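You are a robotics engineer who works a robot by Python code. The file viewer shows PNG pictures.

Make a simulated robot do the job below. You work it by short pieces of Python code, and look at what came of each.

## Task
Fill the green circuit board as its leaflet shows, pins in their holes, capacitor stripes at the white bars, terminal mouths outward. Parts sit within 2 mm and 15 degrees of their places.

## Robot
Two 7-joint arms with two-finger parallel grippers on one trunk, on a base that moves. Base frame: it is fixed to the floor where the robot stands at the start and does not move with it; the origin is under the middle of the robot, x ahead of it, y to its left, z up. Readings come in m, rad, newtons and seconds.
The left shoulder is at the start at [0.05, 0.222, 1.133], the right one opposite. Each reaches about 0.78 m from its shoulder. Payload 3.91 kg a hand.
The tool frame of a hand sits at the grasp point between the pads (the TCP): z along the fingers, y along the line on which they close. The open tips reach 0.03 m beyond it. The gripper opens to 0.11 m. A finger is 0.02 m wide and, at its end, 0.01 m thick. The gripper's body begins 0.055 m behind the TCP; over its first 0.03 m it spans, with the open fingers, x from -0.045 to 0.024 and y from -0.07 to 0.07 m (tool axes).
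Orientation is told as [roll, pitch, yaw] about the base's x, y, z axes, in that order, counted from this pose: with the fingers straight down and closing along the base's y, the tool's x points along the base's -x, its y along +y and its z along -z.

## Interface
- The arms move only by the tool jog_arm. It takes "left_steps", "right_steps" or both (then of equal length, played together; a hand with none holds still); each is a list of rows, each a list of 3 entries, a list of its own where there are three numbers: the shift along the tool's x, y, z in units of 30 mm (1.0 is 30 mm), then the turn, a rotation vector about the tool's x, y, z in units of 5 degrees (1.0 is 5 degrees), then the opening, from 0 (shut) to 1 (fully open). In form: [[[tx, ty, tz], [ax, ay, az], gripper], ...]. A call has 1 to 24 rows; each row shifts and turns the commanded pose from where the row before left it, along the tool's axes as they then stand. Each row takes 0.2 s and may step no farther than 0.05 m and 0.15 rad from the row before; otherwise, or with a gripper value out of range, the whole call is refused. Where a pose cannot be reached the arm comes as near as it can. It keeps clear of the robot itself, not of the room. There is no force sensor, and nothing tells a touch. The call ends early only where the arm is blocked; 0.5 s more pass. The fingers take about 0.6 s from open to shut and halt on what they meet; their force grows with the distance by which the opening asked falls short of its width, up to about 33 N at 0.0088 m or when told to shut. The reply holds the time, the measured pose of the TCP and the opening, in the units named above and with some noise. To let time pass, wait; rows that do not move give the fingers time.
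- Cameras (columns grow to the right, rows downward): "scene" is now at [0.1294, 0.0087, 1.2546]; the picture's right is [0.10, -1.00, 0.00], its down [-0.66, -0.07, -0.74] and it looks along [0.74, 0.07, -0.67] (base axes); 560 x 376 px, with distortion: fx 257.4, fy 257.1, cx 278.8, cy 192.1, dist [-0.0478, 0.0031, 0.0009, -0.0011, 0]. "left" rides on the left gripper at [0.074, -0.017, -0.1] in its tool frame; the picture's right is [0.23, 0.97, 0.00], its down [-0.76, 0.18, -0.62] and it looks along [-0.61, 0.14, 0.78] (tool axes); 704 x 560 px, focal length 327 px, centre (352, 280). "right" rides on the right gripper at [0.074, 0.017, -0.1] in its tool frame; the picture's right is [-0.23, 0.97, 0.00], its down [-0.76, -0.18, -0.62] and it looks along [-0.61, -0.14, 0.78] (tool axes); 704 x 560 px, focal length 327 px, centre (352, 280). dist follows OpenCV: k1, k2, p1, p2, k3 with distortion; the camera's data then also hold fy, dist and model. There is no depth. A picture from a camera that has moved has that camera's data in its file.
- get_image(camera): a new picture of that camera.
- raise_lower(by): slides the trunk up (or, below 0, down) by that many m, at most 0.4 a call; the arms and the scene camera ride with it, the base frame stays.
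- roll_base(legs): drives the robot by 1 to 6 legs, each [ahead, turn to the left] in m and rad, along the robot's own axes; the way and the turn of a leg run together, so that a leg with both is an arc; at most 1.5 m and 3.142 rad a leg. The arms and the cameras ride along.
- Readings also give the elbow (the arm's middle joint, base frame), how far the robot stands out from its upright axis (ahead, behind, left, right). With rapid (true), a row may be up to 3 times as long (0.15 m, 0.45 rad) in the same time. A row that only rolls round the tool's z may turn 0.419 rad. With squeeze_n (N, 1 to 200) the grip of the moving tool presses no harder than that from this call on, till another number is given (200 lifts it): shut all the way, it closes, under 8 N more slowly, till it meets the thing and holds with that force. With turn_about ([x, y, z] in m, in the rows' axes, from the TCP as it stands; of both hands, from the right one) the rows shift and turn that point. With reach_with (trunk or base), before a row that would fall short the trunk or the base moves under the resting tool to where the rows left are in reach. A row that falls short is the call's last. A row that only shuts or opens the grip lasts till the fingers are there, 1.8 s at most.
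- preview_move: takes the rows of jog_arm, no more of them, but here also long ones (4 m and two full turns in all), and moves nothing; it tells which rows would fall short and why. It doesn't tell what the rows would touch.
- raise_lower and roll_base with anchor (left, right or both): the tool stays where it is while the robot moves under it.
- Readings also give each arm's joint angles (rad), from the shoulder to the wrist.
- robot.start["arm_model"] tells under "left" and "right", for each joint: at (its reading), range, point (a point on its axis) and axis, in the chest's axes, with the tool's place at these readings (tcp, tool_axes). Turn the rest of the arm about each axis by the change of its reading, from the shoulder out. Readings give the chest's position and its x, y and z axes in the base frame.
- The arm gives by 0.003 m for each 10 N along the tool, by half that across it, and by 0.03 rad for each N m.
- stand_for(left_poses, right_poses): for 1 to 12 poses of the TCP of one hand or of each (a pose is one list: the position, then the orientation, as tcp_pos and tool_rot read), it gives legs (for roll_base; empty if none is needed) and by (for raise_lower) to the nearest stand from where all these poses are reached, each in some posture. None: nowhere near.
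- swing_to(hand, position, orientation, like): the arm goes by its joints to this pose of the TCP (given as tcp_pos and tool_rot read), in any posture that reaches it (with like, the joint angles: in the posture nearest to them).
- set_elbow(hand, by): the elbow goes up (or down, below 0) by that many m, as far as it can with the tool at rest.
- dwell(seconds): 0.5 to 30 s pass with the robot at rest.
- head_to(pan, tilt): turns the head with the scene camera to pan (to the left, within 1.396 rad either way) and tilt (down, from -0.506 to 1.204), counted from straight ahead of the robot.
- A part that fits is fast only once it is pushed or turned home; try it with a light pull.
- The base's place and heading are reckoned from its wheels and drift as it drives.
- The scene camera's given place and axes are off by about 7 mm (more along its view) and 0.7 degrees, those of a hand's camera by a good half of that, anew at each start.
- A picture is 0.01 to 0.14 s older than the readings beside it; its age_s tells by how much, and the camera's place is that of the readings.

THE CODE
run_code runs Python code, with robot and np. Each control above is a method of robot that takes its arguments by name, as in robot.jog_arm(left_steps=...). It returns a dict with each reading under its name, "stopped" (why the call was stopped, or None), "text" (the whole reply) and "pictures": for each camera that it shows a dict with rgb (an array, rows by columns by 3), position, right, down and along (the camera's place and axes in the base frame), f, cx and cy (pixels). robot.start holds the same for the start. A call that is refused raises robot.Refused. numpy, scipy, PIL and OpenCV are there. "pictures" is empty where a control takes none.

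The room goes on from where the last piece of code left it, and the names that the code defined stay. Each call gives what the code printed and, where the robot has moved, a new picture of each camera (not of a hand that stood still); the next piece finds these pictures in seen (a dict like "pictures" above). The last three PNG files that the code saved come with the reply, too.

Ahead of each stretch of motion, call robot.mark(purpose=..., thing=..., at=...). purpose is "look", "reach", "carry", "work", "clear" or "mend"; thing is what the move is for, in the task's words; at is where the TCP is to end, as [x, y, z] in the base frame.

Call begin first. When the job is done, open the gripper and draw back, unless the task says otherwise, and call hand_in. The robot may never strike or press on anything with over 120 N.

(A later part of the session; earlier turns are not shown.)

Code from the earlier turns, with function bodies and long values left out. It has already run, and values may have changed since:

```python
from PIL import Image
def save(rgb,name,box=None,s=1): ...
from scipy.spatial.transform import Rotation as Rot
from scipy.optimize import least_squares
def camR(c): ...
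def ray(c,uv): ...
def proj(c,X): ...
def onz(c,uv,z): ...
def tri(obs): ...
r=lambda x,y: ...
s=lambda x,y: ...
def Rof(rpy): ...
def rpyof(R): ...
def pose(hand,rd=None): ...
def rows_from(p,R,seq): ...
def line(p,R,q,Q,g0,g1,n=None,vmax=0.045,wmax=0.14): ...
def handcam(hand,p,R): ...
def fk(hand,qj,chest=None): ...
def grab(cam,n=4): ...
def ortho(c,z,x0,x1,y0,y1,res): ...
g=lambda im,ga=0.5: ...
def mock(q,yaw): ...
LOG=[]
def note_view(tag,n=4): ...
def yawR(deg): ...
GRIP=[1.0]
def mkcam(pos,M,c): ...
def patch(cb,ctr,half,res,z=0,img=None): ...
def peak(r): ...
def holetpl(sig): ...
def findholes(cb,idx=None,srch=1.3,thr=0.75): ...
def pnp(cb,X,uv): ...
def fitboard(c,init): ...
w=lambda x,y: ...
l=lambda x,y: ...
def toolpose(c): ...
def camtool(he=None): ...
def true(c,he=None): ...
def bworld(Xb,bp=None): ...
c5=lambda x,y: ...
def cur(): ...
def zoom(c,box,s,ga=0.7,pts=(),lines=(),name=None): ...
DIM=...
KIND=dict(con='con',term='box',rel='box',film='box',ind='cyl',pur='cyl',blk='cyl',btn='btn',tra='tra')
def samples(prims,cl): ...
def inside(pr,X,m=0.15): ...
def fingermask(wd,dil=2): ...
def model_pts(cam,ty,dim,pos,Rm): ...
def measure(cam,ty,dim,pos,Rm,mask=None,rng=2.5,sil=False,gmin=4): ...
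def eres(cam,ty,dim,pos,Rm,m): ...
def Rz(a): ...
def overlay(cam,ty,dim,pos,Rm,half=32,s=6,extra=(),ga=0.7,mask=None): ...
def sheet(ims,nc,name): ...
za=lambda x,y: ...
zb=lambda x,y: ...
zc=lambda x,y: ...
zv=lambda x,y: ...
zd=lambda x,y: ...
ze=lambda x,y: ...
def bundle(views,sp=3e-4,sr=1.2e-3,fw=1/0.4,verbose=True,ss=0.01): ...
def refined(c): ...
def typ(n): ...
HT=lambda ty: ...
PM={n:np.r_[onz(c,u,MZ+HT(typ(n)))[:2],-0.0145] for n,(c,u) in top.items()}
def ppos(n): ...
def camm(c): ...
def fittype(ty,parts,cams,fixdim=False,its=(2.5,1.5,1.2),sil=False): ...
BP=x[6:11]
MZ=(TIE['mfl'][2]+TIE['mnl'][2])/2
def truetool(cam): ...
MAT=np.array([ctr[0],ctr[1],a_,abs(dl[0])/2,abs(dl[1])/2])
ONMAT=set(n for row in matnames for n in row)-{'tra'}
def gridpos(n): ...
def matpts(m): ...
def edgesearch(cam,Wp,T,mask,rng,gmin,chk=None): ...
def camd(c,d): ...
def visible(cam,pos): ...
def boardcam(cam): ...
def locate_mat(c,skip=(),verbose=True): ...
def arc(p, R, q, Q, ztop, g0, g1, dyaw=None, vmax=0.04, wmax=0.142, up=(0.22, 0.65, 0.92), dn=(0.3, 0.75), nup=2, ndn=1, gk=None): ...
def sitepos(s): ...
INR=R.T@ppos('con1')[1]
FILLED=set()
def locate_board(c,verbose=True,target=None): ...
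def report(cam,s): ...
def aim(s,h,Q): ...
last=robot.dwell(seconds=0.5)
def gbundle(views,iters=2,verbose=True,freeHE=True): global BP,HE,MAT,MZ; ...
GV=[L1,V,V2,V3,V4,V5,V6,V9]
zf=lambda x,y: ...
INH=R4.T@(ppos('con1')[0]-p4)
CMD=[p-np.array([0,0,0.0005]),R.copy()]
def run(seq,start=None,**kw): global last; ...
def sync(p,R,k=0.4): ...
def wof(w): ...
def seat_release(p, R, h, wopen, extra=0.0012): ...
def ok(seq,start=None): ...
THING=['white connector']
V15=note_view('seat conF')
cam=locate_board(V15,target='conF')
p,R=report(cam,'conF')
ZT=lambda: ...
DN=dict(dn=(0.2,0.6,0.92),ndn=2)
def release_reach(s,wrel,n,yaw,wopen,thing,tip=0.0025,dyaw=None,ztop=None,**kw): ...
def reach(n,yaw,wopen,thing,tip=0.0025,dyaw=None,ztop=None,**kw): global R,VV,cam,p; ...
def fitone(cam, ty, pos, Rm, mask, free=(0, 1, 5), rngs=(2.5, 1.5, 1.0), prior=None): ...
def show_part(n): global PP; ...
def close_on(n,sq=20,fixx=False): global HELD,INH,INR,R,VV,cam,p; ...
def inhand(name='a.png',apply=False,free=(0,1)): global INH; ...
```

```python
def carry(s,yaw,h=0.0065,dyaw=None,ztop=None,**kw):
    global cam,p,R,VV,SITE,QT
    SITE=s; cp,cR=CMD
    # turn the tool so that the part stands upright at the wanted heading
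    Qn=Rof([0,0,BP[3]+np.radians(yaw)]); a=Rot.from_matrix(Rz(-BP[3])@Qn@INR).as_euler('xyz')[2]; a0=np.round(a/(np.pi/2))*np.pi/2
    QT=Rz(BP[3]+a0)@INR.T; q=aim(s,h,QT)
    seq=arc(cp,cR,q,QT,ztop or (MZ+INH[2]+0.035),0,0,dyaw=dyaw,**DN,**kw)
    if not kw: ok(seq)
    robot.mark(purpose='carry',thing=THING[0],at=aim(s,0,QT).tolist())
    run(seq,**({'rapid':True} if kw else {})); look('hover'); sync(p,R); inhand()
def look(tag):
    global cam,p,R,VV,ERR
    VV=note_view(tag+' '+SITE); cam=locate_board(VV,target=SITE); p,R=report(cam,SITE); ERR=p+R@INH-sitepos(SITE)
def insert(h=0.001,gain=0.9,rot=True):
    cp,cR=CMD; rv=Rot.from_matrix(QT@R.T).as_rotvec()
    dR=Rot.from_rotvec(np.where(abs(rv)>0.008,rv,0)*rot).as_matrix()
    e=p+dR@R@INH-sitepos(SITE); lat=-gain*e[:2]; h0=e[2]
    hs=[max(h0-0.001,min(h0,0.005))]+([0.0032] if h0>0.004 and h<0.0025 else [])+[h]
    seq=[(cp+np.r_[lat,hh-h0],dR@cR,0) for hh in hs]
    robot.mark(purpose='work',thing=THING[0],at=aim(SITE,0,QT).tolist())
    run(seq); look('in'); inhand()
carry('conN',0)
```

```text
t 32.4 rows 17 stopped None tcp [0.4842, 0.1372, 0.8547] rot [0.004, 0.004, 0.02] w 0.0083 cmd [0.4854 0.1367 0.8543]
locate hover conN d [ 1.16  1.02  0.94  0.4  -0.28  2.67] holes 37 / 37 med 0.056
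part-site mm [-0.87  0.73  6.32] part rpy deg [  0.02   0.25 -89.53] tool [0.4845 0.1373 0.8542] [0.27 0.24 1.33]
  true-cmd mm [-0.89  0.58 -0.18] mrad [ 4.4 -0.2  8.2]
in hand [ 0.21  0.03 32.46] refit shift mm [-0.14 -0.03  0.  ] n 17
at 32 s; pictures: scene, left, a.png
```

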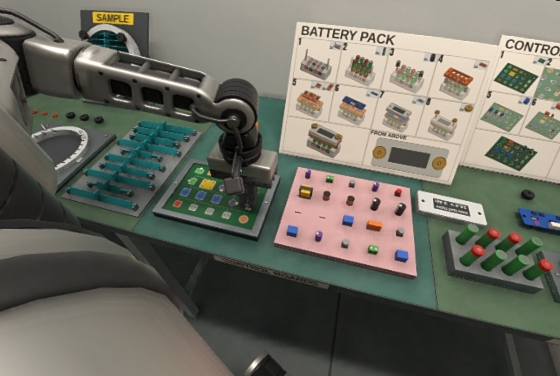

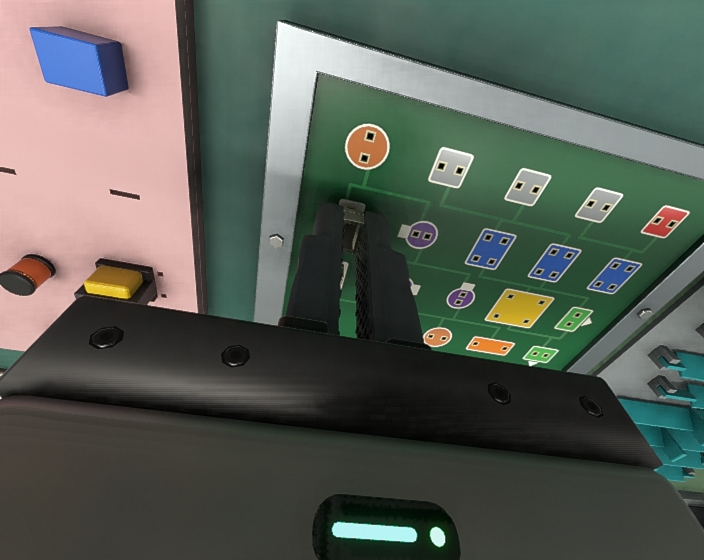

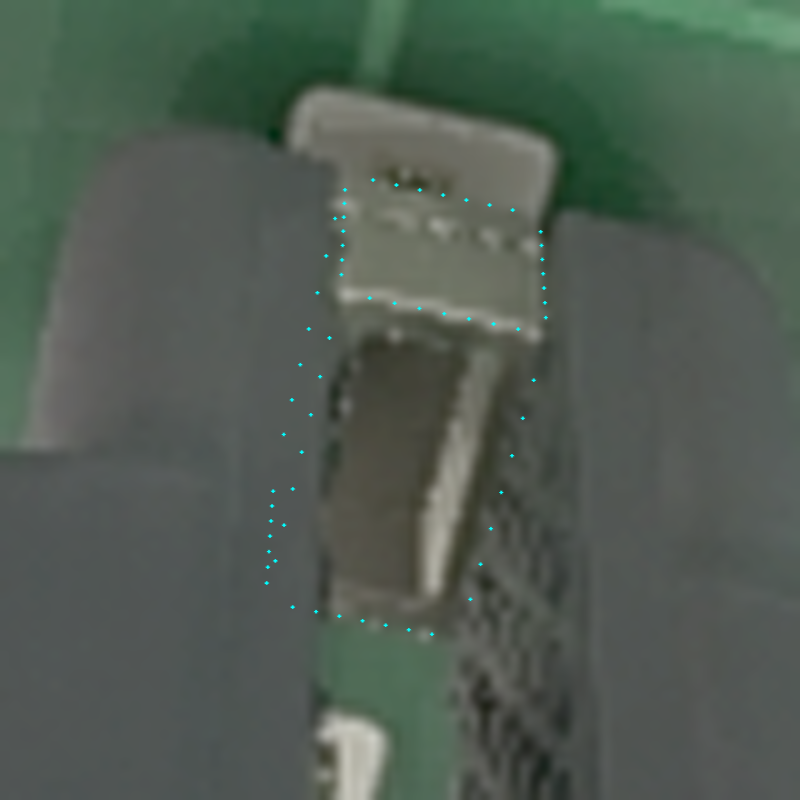

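```python
insert(gain=np.array([1.0,0.6]),rot=False)
```

```text
t 33.2 rows 3 stopped None tcp [0.4865, 0.1356, 0.8499] rot [0.004, 0.004, 0.02] w 0.0083 cmd [0.4859 0.1365 0.8489]
locate in conN d [ 0.4   1.11  1.65 -1.11  0.07 -1.75] holes 37 / 37 med 0.049
part-site mm [ 0.48 -0.31  1.24] part rpy deg [ -0.03   0.29 -89.74] tool [0.4859 0.1363 0.8491] [0.3  0.29 1.13]
in hand [ 0.21  0.03 32.46] refit shift mm [-0.14  0.3   0.  ] n 20
at 33 s; pictures: scene, left, a.png
```

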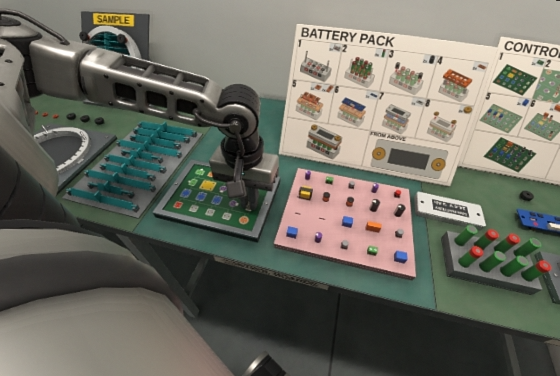

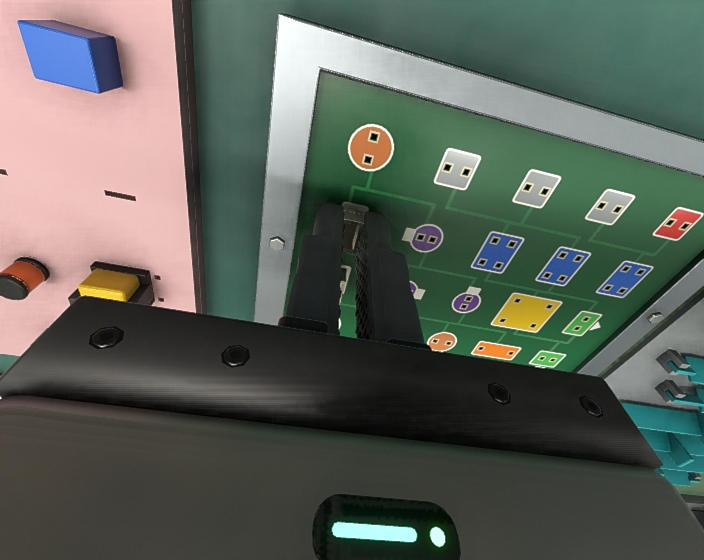

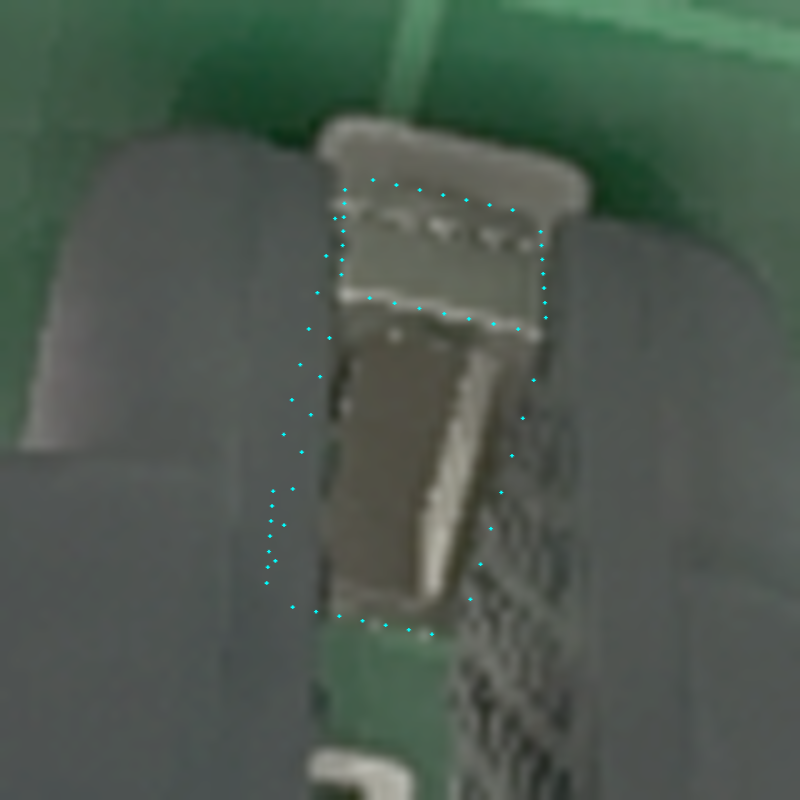

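```python
cp,cR=CMD; cp=cp.copy()
run([(cp+[-0.0002,0.0001,dz],cR,0) for dz in(-0.002,-0.004,-0.006)]); look('press')
run([(cp+[-0.0002,0.0001,-0.002],cR,0)])
run([(cp+[-0.0002,0.0001,-0.002],cR,0),(cp+[-0.0002,0.0001,-0.0003],cR,0),(cp+[-0.0002,0.0001,0.001],cR,0)],squeeze_n=2); look('pull'); inhand()
```

```text
t 33.9 rows 3 stopped None tcp [0.4866, 0.1355, 0.8485] rot [0.004, 0.002, 0.02] w 0.0083 cmd [0.4857 0.1366 0.8429]
locate press conN d [ 0.3   1.52  0.98  0.72 -0.86 -1.23] holes 32 / 32 med 0.054
part-site mm [ 0.46 -0.44 -0.14] part rpy deg [  0.13   0.24 -89.75] tool [0.4858 0.1361 0.8477] [0.26 0.13 1.11]
t 34.4 rows 1 stopped None tcp [0.4863, 0.1353, 0.8485] rot [0.006, 0.004, 0.02] w 0.0083 cmd [0.4857 0.1366 0.8469]
t 35.3 rows 3 stopped None tcp [0.4844, 0.1353, 0.8496] rot [0.004, 0.002, 0.02] w 0.0083 cmd [0.4857 0.1366 0.8499]
locate pull conN d [-0.34  0.68 -0.44 -0.88 -0.77 -0.26] holes 37 / 37 med 0.056
part-site mm [-0.06 -0.44  2.27] part rpy deg [  0.05   0.22 -89.67] tool [0.4853 0.1362 0.8501] [0.24 0.21 1.19]
in hand [ 0.21  0.03 32.46] refit shift mm [-0.12  0.29  0.  ] n 20
at 35 s; pictures: scene, a.png
```

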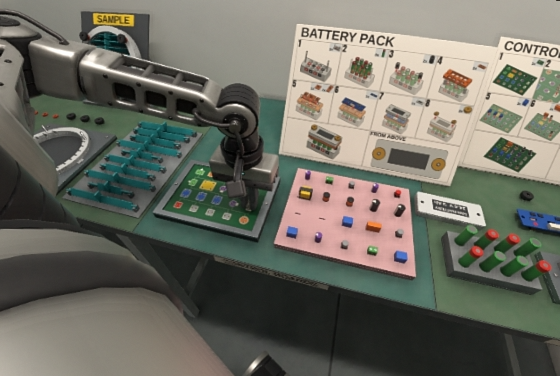

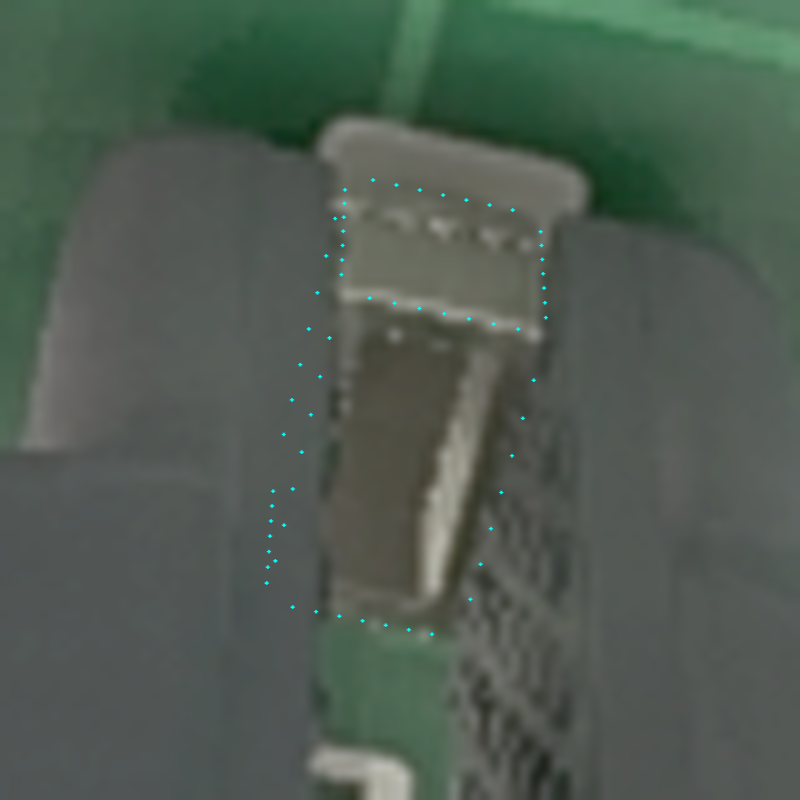

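```python
cp,cR=CMD
run([(cp+[0,0.0001,-0.002],cR,0),(cp+[0,0.0001,-0.0035],cR,0)],squeeze_n=20); look('seat')
vb=[c for c in LOG if c['tag']=='pre con2'][0]; cb=camd(vb,vb['d'])
DIM['btn']=np.array([6,5,5.7,13.])
gbundle(GV)
cb=camd(vb,vb['d'])
sheet([zoom(cb,(0,0,100,100),6,0.55),zoom(cb,(465,95,565,195),6,0.55),overlay(cb,'btn',DIM['btn'],*ppos('btnA'),half=50,s=6,ga=0.55),overlay(cb,'btn',DIM['btn'],*ppos('btnC'),half=50,s=6,ga=0.55)],2,'a.png')
```

```text
t 36.0 rows 2 stopped None tcp [0.4865, 0.1362, 0.8476] rot [0.003, 0.006, 0.023] w 0.0083 cmd [0.4857 0.1367 0.8464]
locate seat conN d [-0.29 -0.43  0.14 -0.07  0.34 -0.55] holes 32 / 32 med 0.046
part-site mm [ 0.46 -0.39 -0.12] part rpy deg [  0.03   0.19 -89.69] tool [0.4858 0.1362 0.8477] [0.21 0.23 1.18]
HE [-1.69  1.66  1.64 -0.79 -6.31 -0.39] [0.18 0.14 0.3  0.42 0.42 1.24] fg [ 0.9486 -0.4423] 
BP [0.5009 0.211  0.8153 0.0151 1.    ] MZ 0.81546 MAT [ 0.5249 -0.0636  0.0144  0.1061  0.1281]
{'blk': [7.68, 25.04], 'btn': [5.82, 4.68, 5.91, 12.82], 'con': [4.44, 7.91, 10.75], 'film': [4.52, 12.52, 16.99], 'ind': [7.45, 15.05], 'pur': [6.16, 18.85], 'rel': [7.23, 9.21, 14.6], 'term': [5.24, 7.81, 13.46]}
{'blk1': [0.1, 0.0, np.float64(0.0)], 'blk2': [0.2, 0.2, np.float64(0.0)], 'btnA': [0.3, -0.0, np.float64(0.1)], 'btnB': [-0.1, 0.0, np.float64(-4.1)], 'btnC': [-0.3, -0.2, np.float64(-1.2)], 'btnR': [-0.0, -0.0, np.float64(2.1)], 'con1': [0.0, -0.1, np.float64(0.2)], 'con2': [0.0, -0.1, np.float64(0.9)], 'film': [0.3, 0.3, np.float64(1.4)], 'ind1': [0.2, 0.1, np.float64(0.0)], 'ind2': [0.2, -0.0, np.float64(0.0)], 'pur1': [0.4, 0.3, np.float64(-0.0)], 'pur2': [0.3, -0.3, np.float64(0.0)], 'pur3': [-0.3, 0.0, np.float64(0.0)], 'relA': [-0.2, 0.0, np.float64(0.5)], 'relB': [-0.1, -0.0, np.float64(-0.4)], 'relC':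 [-0.0, 0.0, np.float64(-0.0)], 'term1': [0.1, -0.0, np.float64(0.3)], 'term2': [-0.0, 0.0, np.float64(-0.0)]}
at 36 s; pictures: scene, a.png
```

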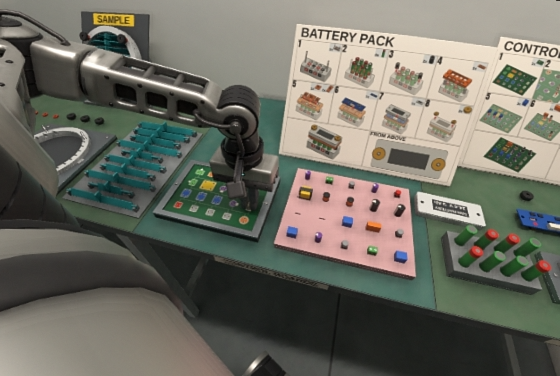

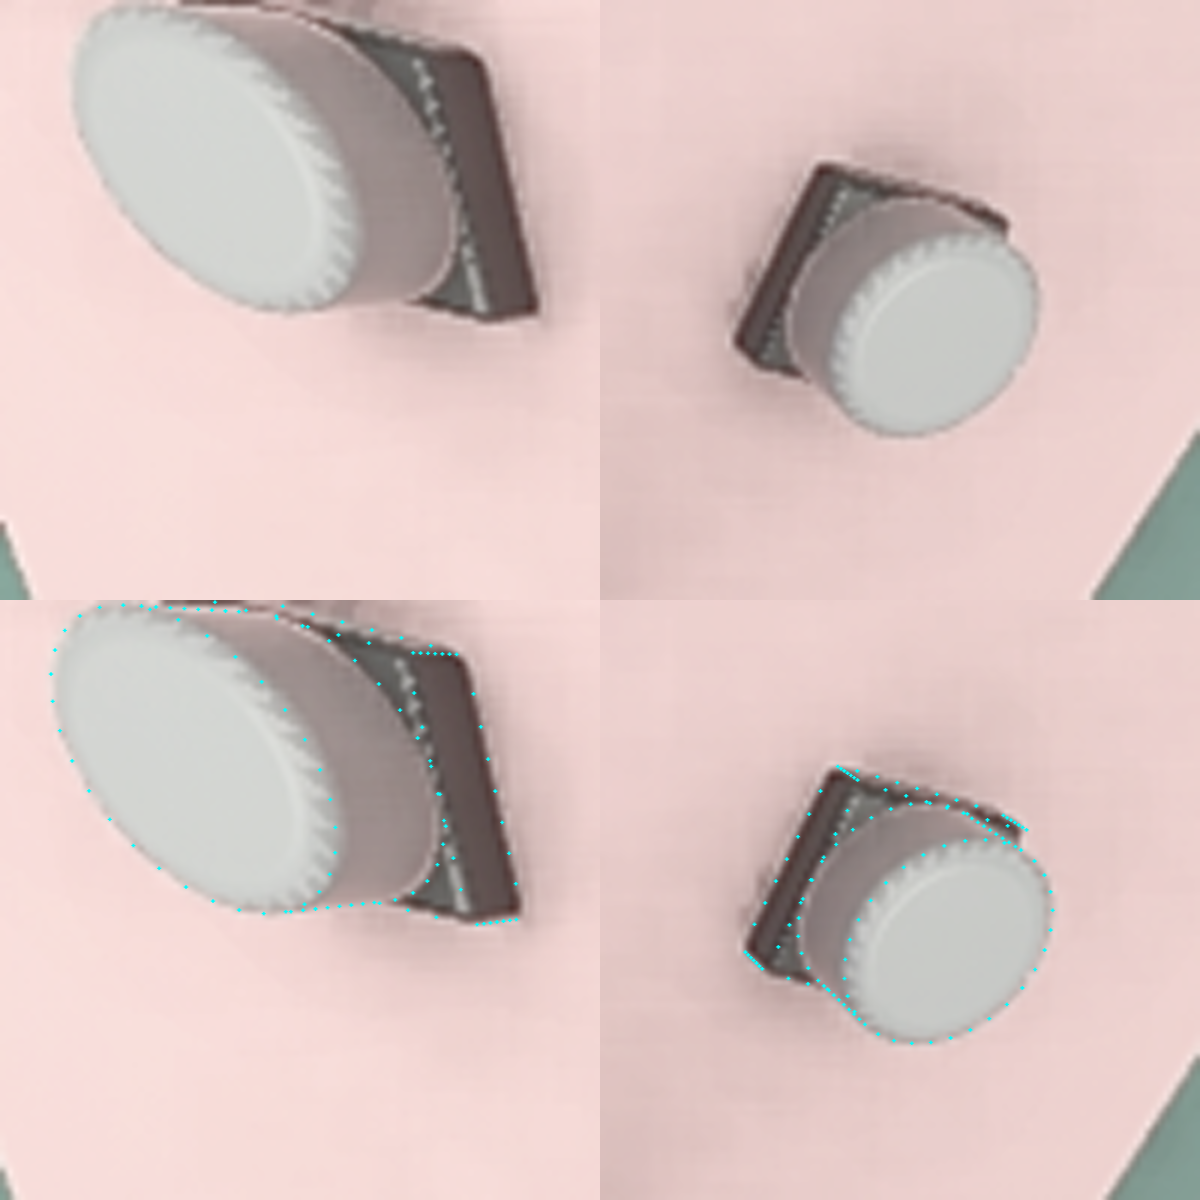

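```python
release_reach('conN',0.021,'btnR',0,0.022,'red push button',tip=0.0022)
print(last['left_joint angles'],last['chest position'])
```

```text
t 36.6 rows 1 stopped None tcp [0.4854, 0.1358, 0.8465] rot [-0.004, 0.002, 0.022] w 0.0212 cmd [0.4857 0.1367 0.8464]
t 39.8 rows 14 stopped None tcp [0.6063, -0.1623, 0.8491] rot [-0.006, 0.002, 0.015] w 0.0212 cmd [ 0.6043 -0.1625  0.8477]
locate pre btnR d [-0.74  0.18  0.97  1.56  2.42 -0.15] n 555 med 0.183
  true-cmd mm [ 0.73 -1.57  0.91] mrad [-4.2  2.2 -1.6]
part refit mm [ 0.18 -0.13] deg -2.0 109 | in tool [ 0.46  1.58 33.1 ] tool rpy [-0.24  0.13  0.74]
[1.527, 0.253, -1.84, 1.018, -1.456, 1.307, -1.929] [0.0579, -0.0135, 1.1298]
at 40 s; pictures: scene, left, a.png
```

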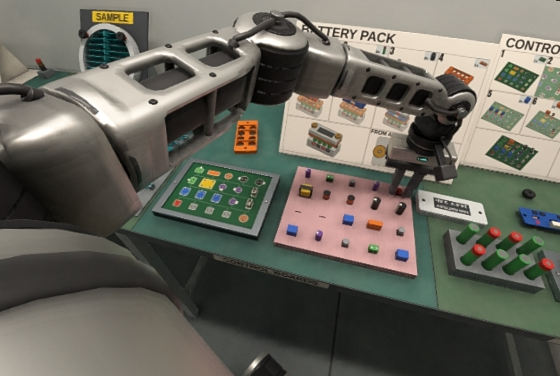

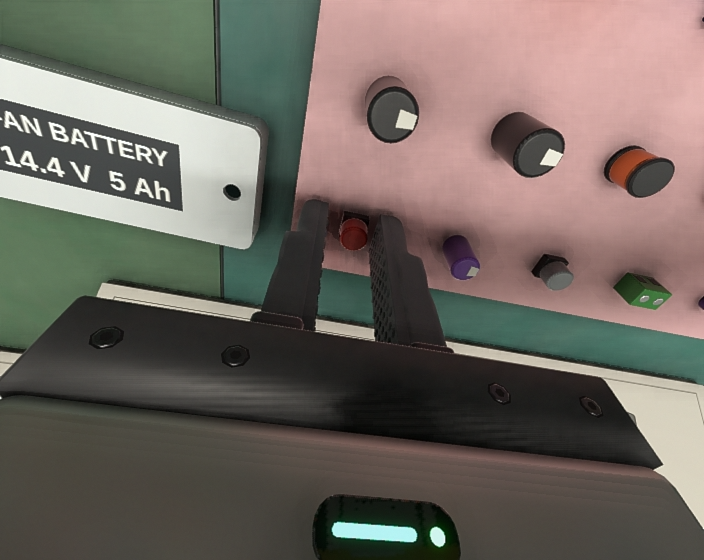

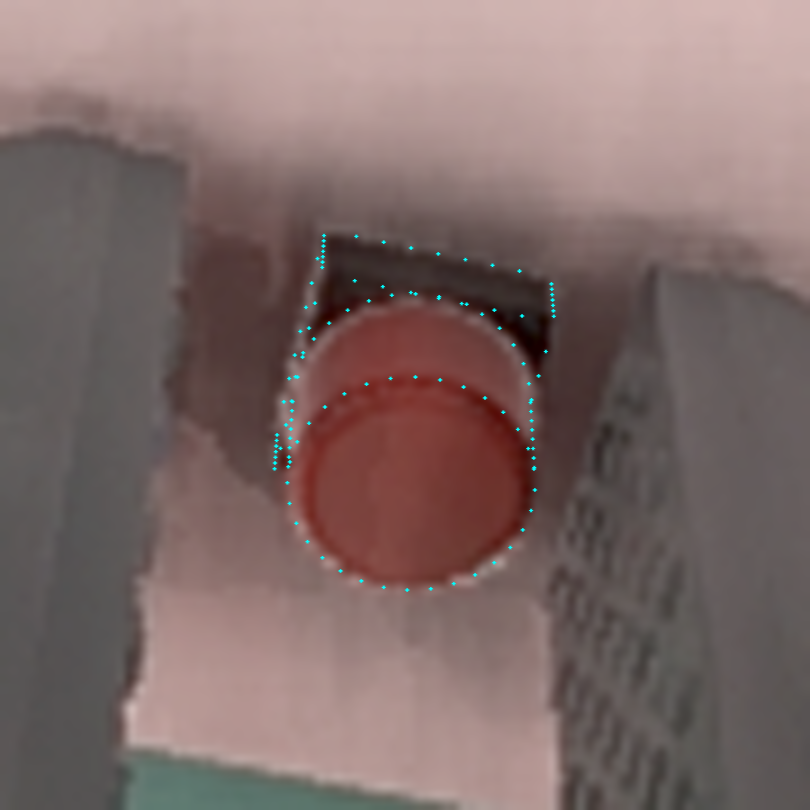

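```python
def close_on(n,sq=20,zt=0.0322,gain=0.8):
    global cam,p,R,VV,INH,INR,HELD
    t=R.T@(PP[0]-p); dlt=gain*(R@np.array([t[0] if abs(t[0])>0.0012 else 0,t[1],0])); dlt[2]=gain*(zt-t[2]) if abs(zt-t[2])>0.0006 else 0
    cp,cR=CMD; seq=([(cp+dlt,cR,GRIP[0])] if np.linalg.norm(dlt)>0.00035 else [])
    seq.append((seq[-1][0] if seq else cp,cR,0.0))
    run(seq,squeeze_n=sq); ONMAT.discard(n); VV=note_view('grasp '+n); cam=locate_mat(VV); p,R=truetool(cam); sync(p,R,0.2)
    ty=typ(n); t=R.T@(PP[0]-p); print('as it stood, in tool',(t*1000).round(2))
    t[1]=0.00003; Rm=PP[1]
    if KIND[ty]!='cyl':
        a=rpyof(R)[2]-Rot.from_matrix(Rm).as_euler('xyz')[2]; Rm=Rz((a+np.pi/4)%(np.pi/2)-np.pi/4)@Rm
    INH=t; INR=R.T@Rm; HELD=n; inhand()
close_on('btnR')
```

```text
t 41.5 rows 2 stopped None tcp [0.6037, -0.161, 0.8483] rot [-0.006, 0.0, 0.012] w 0.0113 cmd [ 0.6046 -0.1618  0.8473]
locate grasp btnR d [-0.33 -0.72  0.63 -0.32  3.2  -0.96] n 447 med 0.162
  true-cmd mm [-0.17 -0.19  0.46] mrad [-3.4  0.4 -1.7]
as it stood, in tool [-0.1  -0.42 32.31]
in hand [-0.1   0.03 32.31] refit shift mm [-0.27 -0.08  0.  ] n 39
at 41 s; pictures: scene, left, a.png
```

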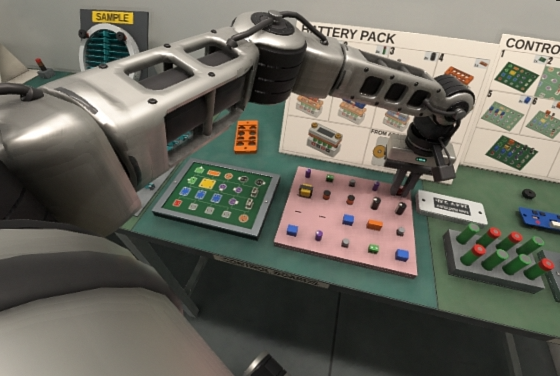

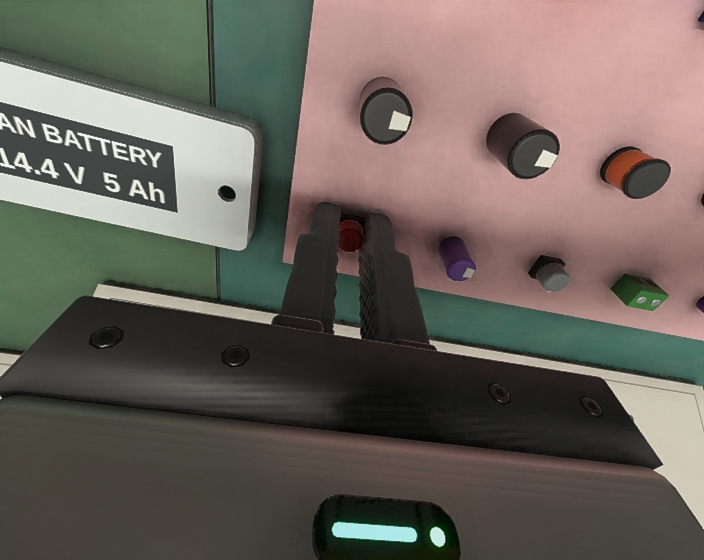

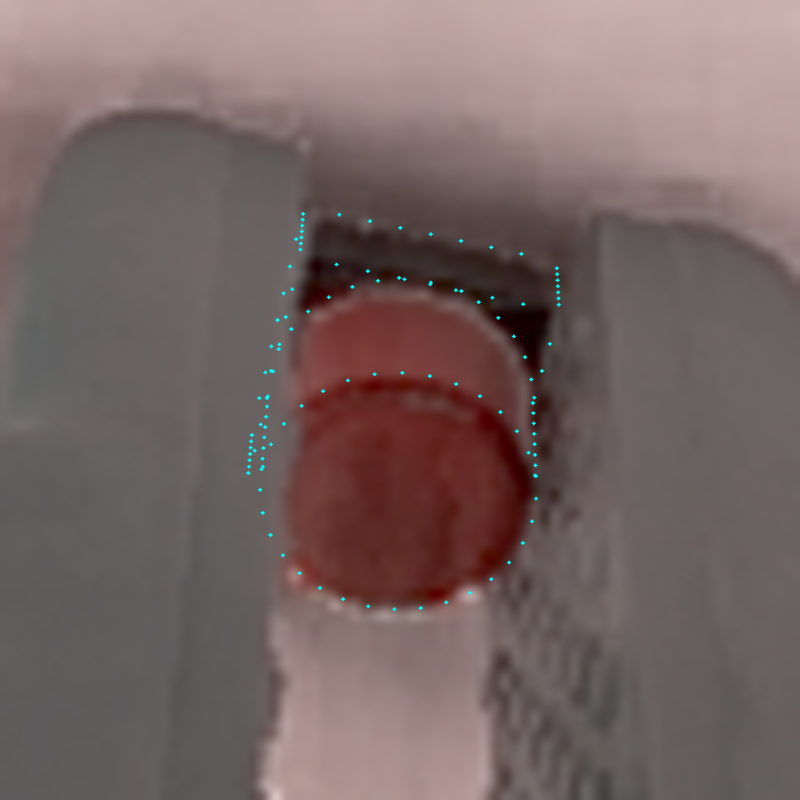

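```python
inhand(apply=True,free=(0,))
carry('red',0,h=0.006)
print(last['left_joint angles'],last['chest position'])
```

```text
in hand [-0.1   0.03 32.31] refit shift mm [-0.29  0.    0.  ] n 38
t 45.5 rows 18 stopped None tcp [0.4497, 0.2854, 0.8547] rot [-0.007, 0.001, 0.013] w 0.0111 cmd [0.4484 0.2844 0.8537]
locate hover red d [ 0.41  1.05  1.58 -0.08  1.13 -0.67] holes 22 / 22 med 0.058
part-site mm [0.51 1.41 5.92] part rpy deg [ 0.06 -0.07 -0.23] tool [0.4489 0.2857 0.8536] [-0.22  0.01  0.64]
  true-cmd mm [ 0.45  1.38 -0.09] mrad [ 1.1 -1.1 -3.9]
in hand [-0.39  0.03 32.31] refit shift mm [ 0.02 -0.12  0.  ] n 40
[1.723, 1.984, -2.021, 2.239, -1.81, 1.363, -2.391] [0.0581, -0.0132, 1.1311]
at 46 s; pictures: scene, left, a.png
```

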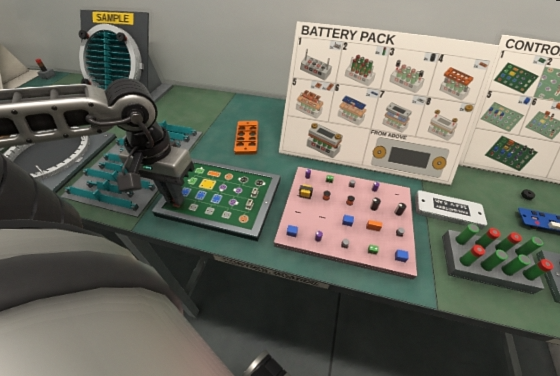

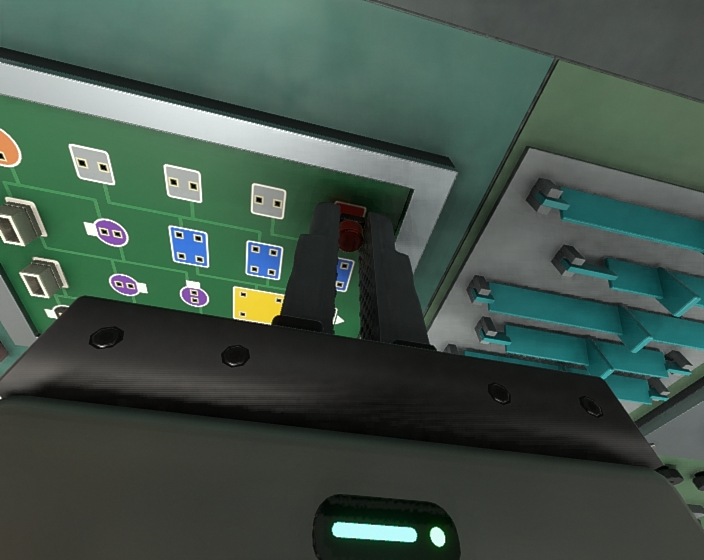

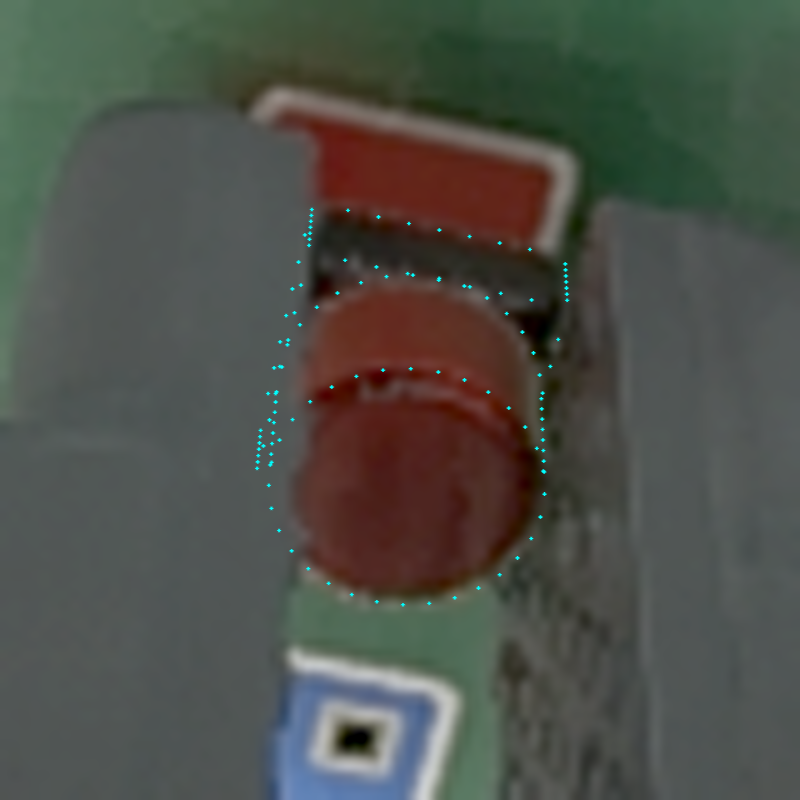

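```python
insert(gain=np.array([0.5,0.58]),rot=False)
```

```text
t 46.4 rows 3 stopped None tcp [0.4481, 0.2835, 0.8487] rot [-0.007, 0.001, 0.013] w 0.0111 cmd [0.4484 0.2841 0.8487]
locate in red d [0.09 0.89 0.12 0.99 1.82 1.17] holes 21 / 21 med 0.046
part-site mm [-0.37 -0.26  1.  ] part rpy deg [-0.01 -0.09 -0.23] tool [0.448  0.2841 0.8487] [-0.3  -0.02  0.64]
in hand [-0.39  0.03 32.31] refit shift mm [ 0.09 -0.15  0.  ] n 41
at 46 s; pictures: scene, left, a.png
```

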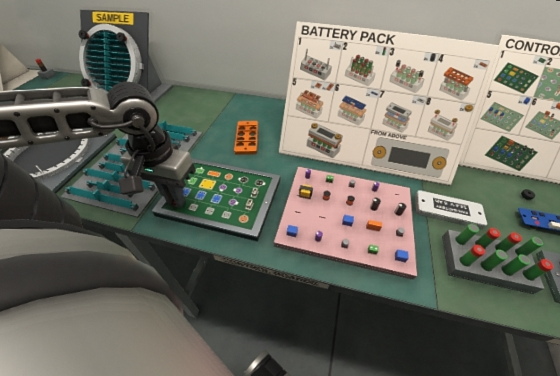

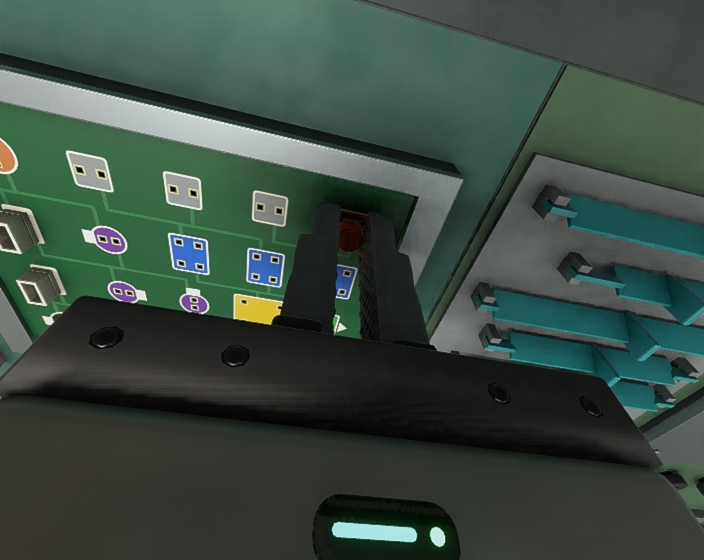

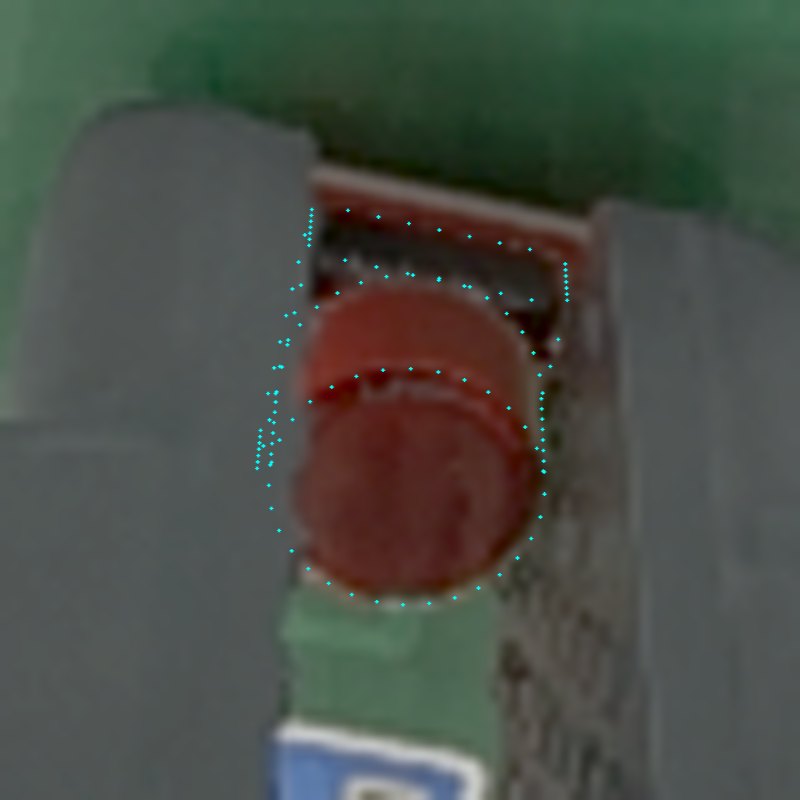

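```python
def finish(wrel,extra=0.0012):
    h=ERR[2]; assert h<0.0022, 'not in'
    cp,cR=CMD; lat=np.where(abs(ERR[:2])>0.0003,-0.4*ERR[:2],0)
    q=cp+np.r_[lat,-max(h,0)-extra]
    robot.mark(purpose='work',thing=THING[0],at=aim(SITE,0,QT).tolist())
    run([(q,cR,0)]); look('seat'); assert ERR[2]<0.0006,'not seated'
    FILLED.add(SITE)
    robot.mark(purpose='clear',thing=THING[0],at=aim(SITE,0,QT).tolist())
    run([(q,cR,wof(wrel))])
finish(0.021)
reach('btnA',0,0.022,'grey push button',tip=0.002)
```

```text
t 46.8 rows 1 stopped None tcp [0.4477, 0.2826, 0.8482] rot [-0.007, 0.001, 0.013] w 0.0111 cmd [0.4485 0.2841 0.8465]
locate seat red d [ 0.51  0.92  0.15  1.47 -0.16  0.17] holes 19 / 19 med 0.068
part-site mm [-0.45 -0.29  0.04] part rpy deg [ 0.03 -0.06 -0.22] tool [0.448  0.2841 0.8477] [-0.25  0.02  0.65]
t 47.4 rows 1 stopped None tcp [0.4475, 0.2827, 0.8463] rot [-0.005, 0.001, 0.013] w 0.0211 cmd [0.4485 0.2841 0.8465]
t 50.8 rows 15 stopped None tcp [0.6032, -0.0624, 0.8464] rot [-0.002, 0.002, 0.013] w 0.0211 cmd [ 0.6031 -0.0625  0.8475]
locate pre btnA d [-0.95 -0.84  1.4   0.98  0.86 -0.84] n 554 med 0.129
  true-cmd mm [-0.3  -0.81 -1.22] mrad [-0.1  2.5 -2. ]
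part refit mm [-0.01 -0.02] deg 1.3 105 | in tool [-0.38  0.79 30.77] tool rpy [-0.    0.14  0.71]
at 51 s; pictures: scene, left, a.png
```

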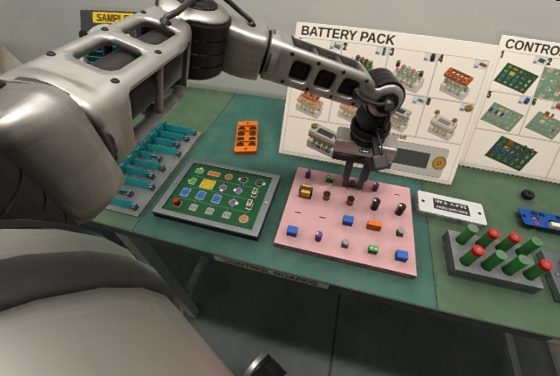

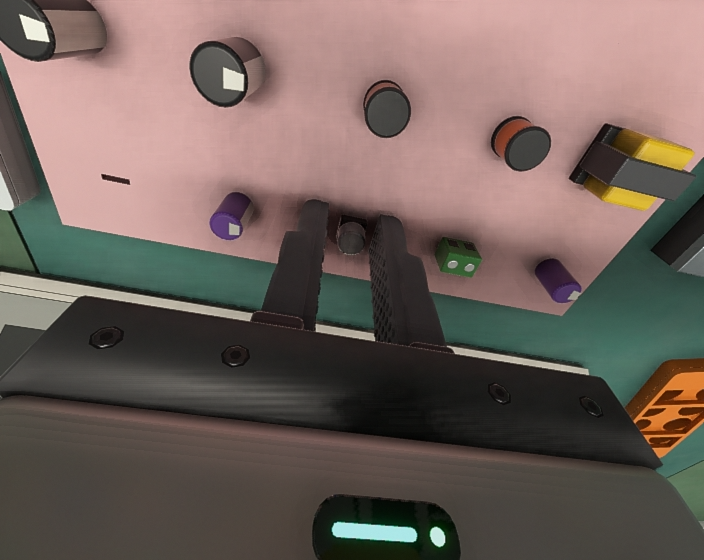

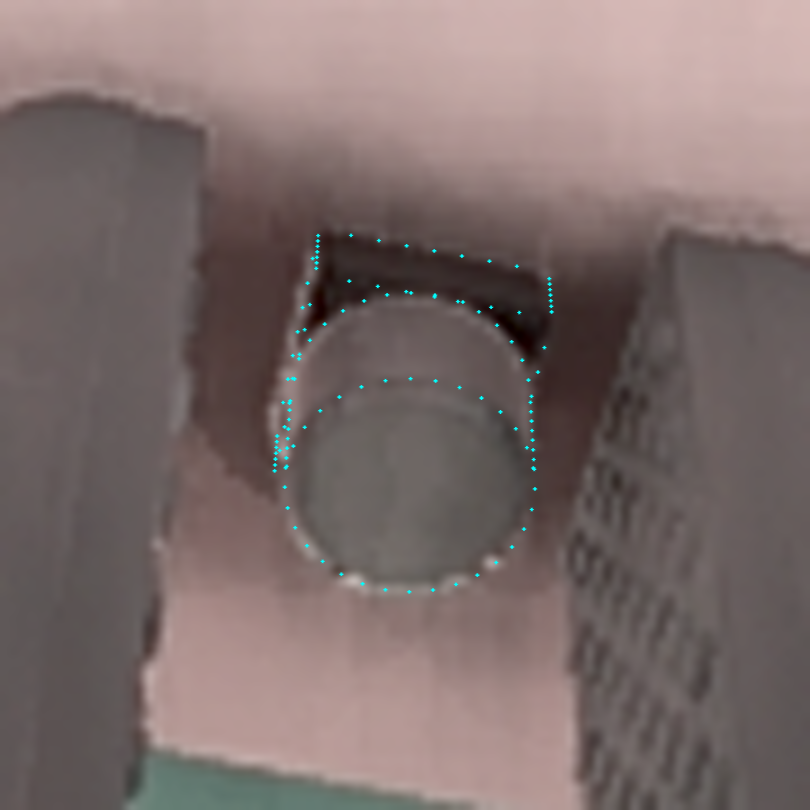

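```python
close_on('btnA',gain=0.55)
assert 0.009<last['left_width']<0.013
inhand(name='b.png',apply=True,free=(0,))
carry('btn1',0,h=0.006)
```

```text
t 51.7 rows 2 stopped None tcp [0.6038, -0.0622, 0.8488] rot [-0.002, 0.003, 0.02] w 0.0113 cmd [ 0.603  -0.0623  0.8478]
locate grasp btnA d [ 0.1  -0.69  0.05  1.27  0.56  0.4 ] n 443 med 0.121
  true-cmd mm [ 0.91 -0.34  0.37] mrad [-0.5  1.7  5.5]
as it stood, in tool [ 0.7   0.24 32.67]
in hand [ 0.7   0.03 32.67] refit shift mm [-0.79 -0.19  0.  ] n 44
in hand [ 0.7   0.03 32.67] refit shift mm [-0.8  0.   0. ] n 43
t 54.9 rows 14 stopped None tcp [0.4485, 0.2456, 0.8551] rot [0.0, 0.005, 0.02] w 0.0111 cmd [0.4493 0.2472 0.854 ]
locate hover btn1 d [-0.31  0.71  0.18 -0.14  1.43 -0.02] holes 17 / 17 med 0.054
part-site mm [-0.22 -1.51  6.57] part rpy deg [ 0.02 -0.02  0.2 ] tool [0.4491 0.2457 0.8546] [-0.01  0.14  1.07]
  true-cmd mm [-0.21 -1.53  0.57] mrad [ 0.4 -0.3  3.5]
in hand [-0.1   0.03 32.67] refit shift mm [ 0.03 -0.12  0.  ] n 42
at 55 s; pictures: scene, left, b.png, a.png
```

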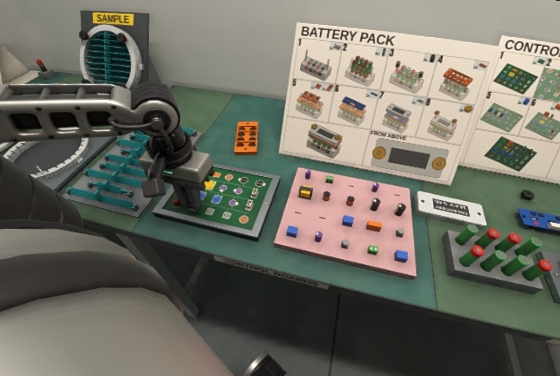

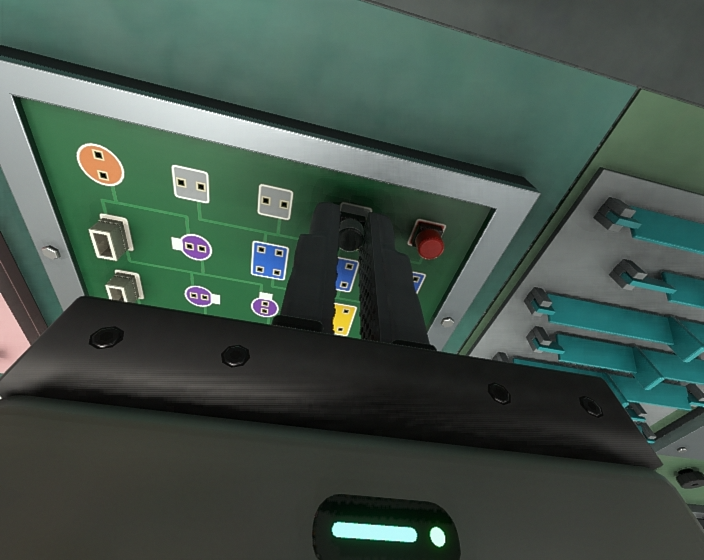

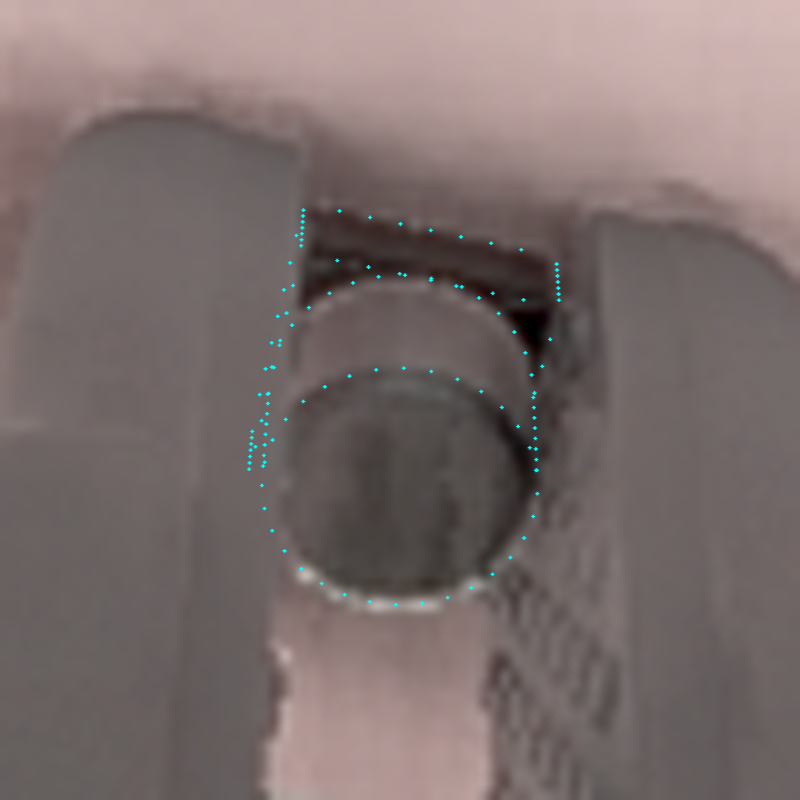

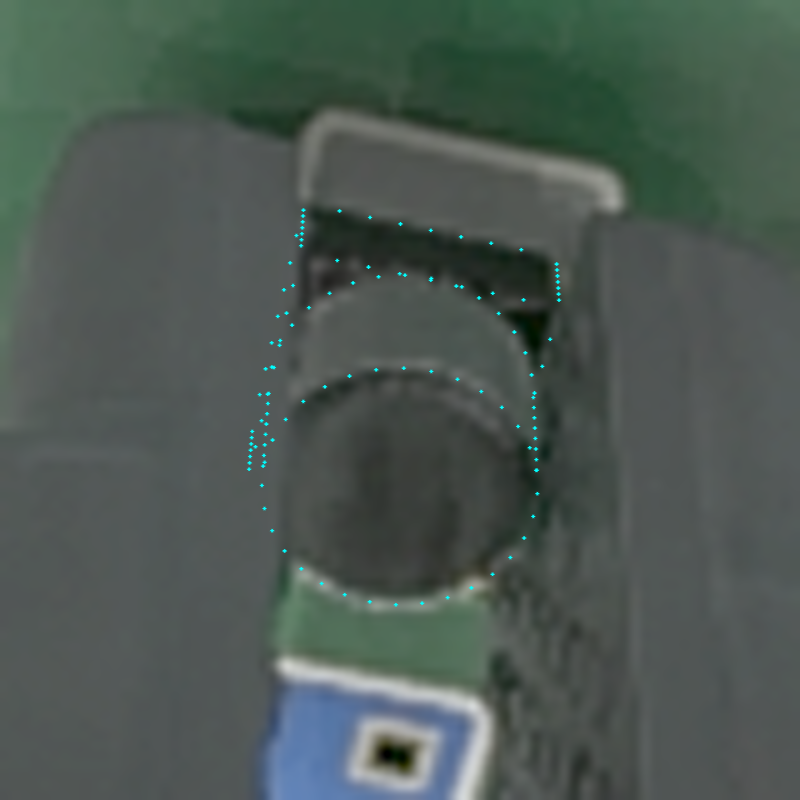

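```python
insert(gain=np.array([0.5,0.6]),rot=False)
```

```text
t 55.9 rows 3 stopped None tcp [0.4492, 0.247, 0.8504] rot [0.0, 0.003, 0.02] w 0.0111 cmd [0.4494 0.2475 0.8487]
locate in btn1 d [ 0.72  1.06  1.45  0.48  1.05 -2.52] holes 17 / 17 med 0.056
part-site mm [-0.25  0.38  1.93] part rpy deg [ 0.01 -0.04  0.09] tool [0.4491 0.2476 0.8499] [-0.02  0.11  0.96]
in hand [-0.1   0.03 32.67] refit shift mm [ 0.04 -0.02  0.  ] n 41
at 56 s; pictures: scene, left, a.png
```

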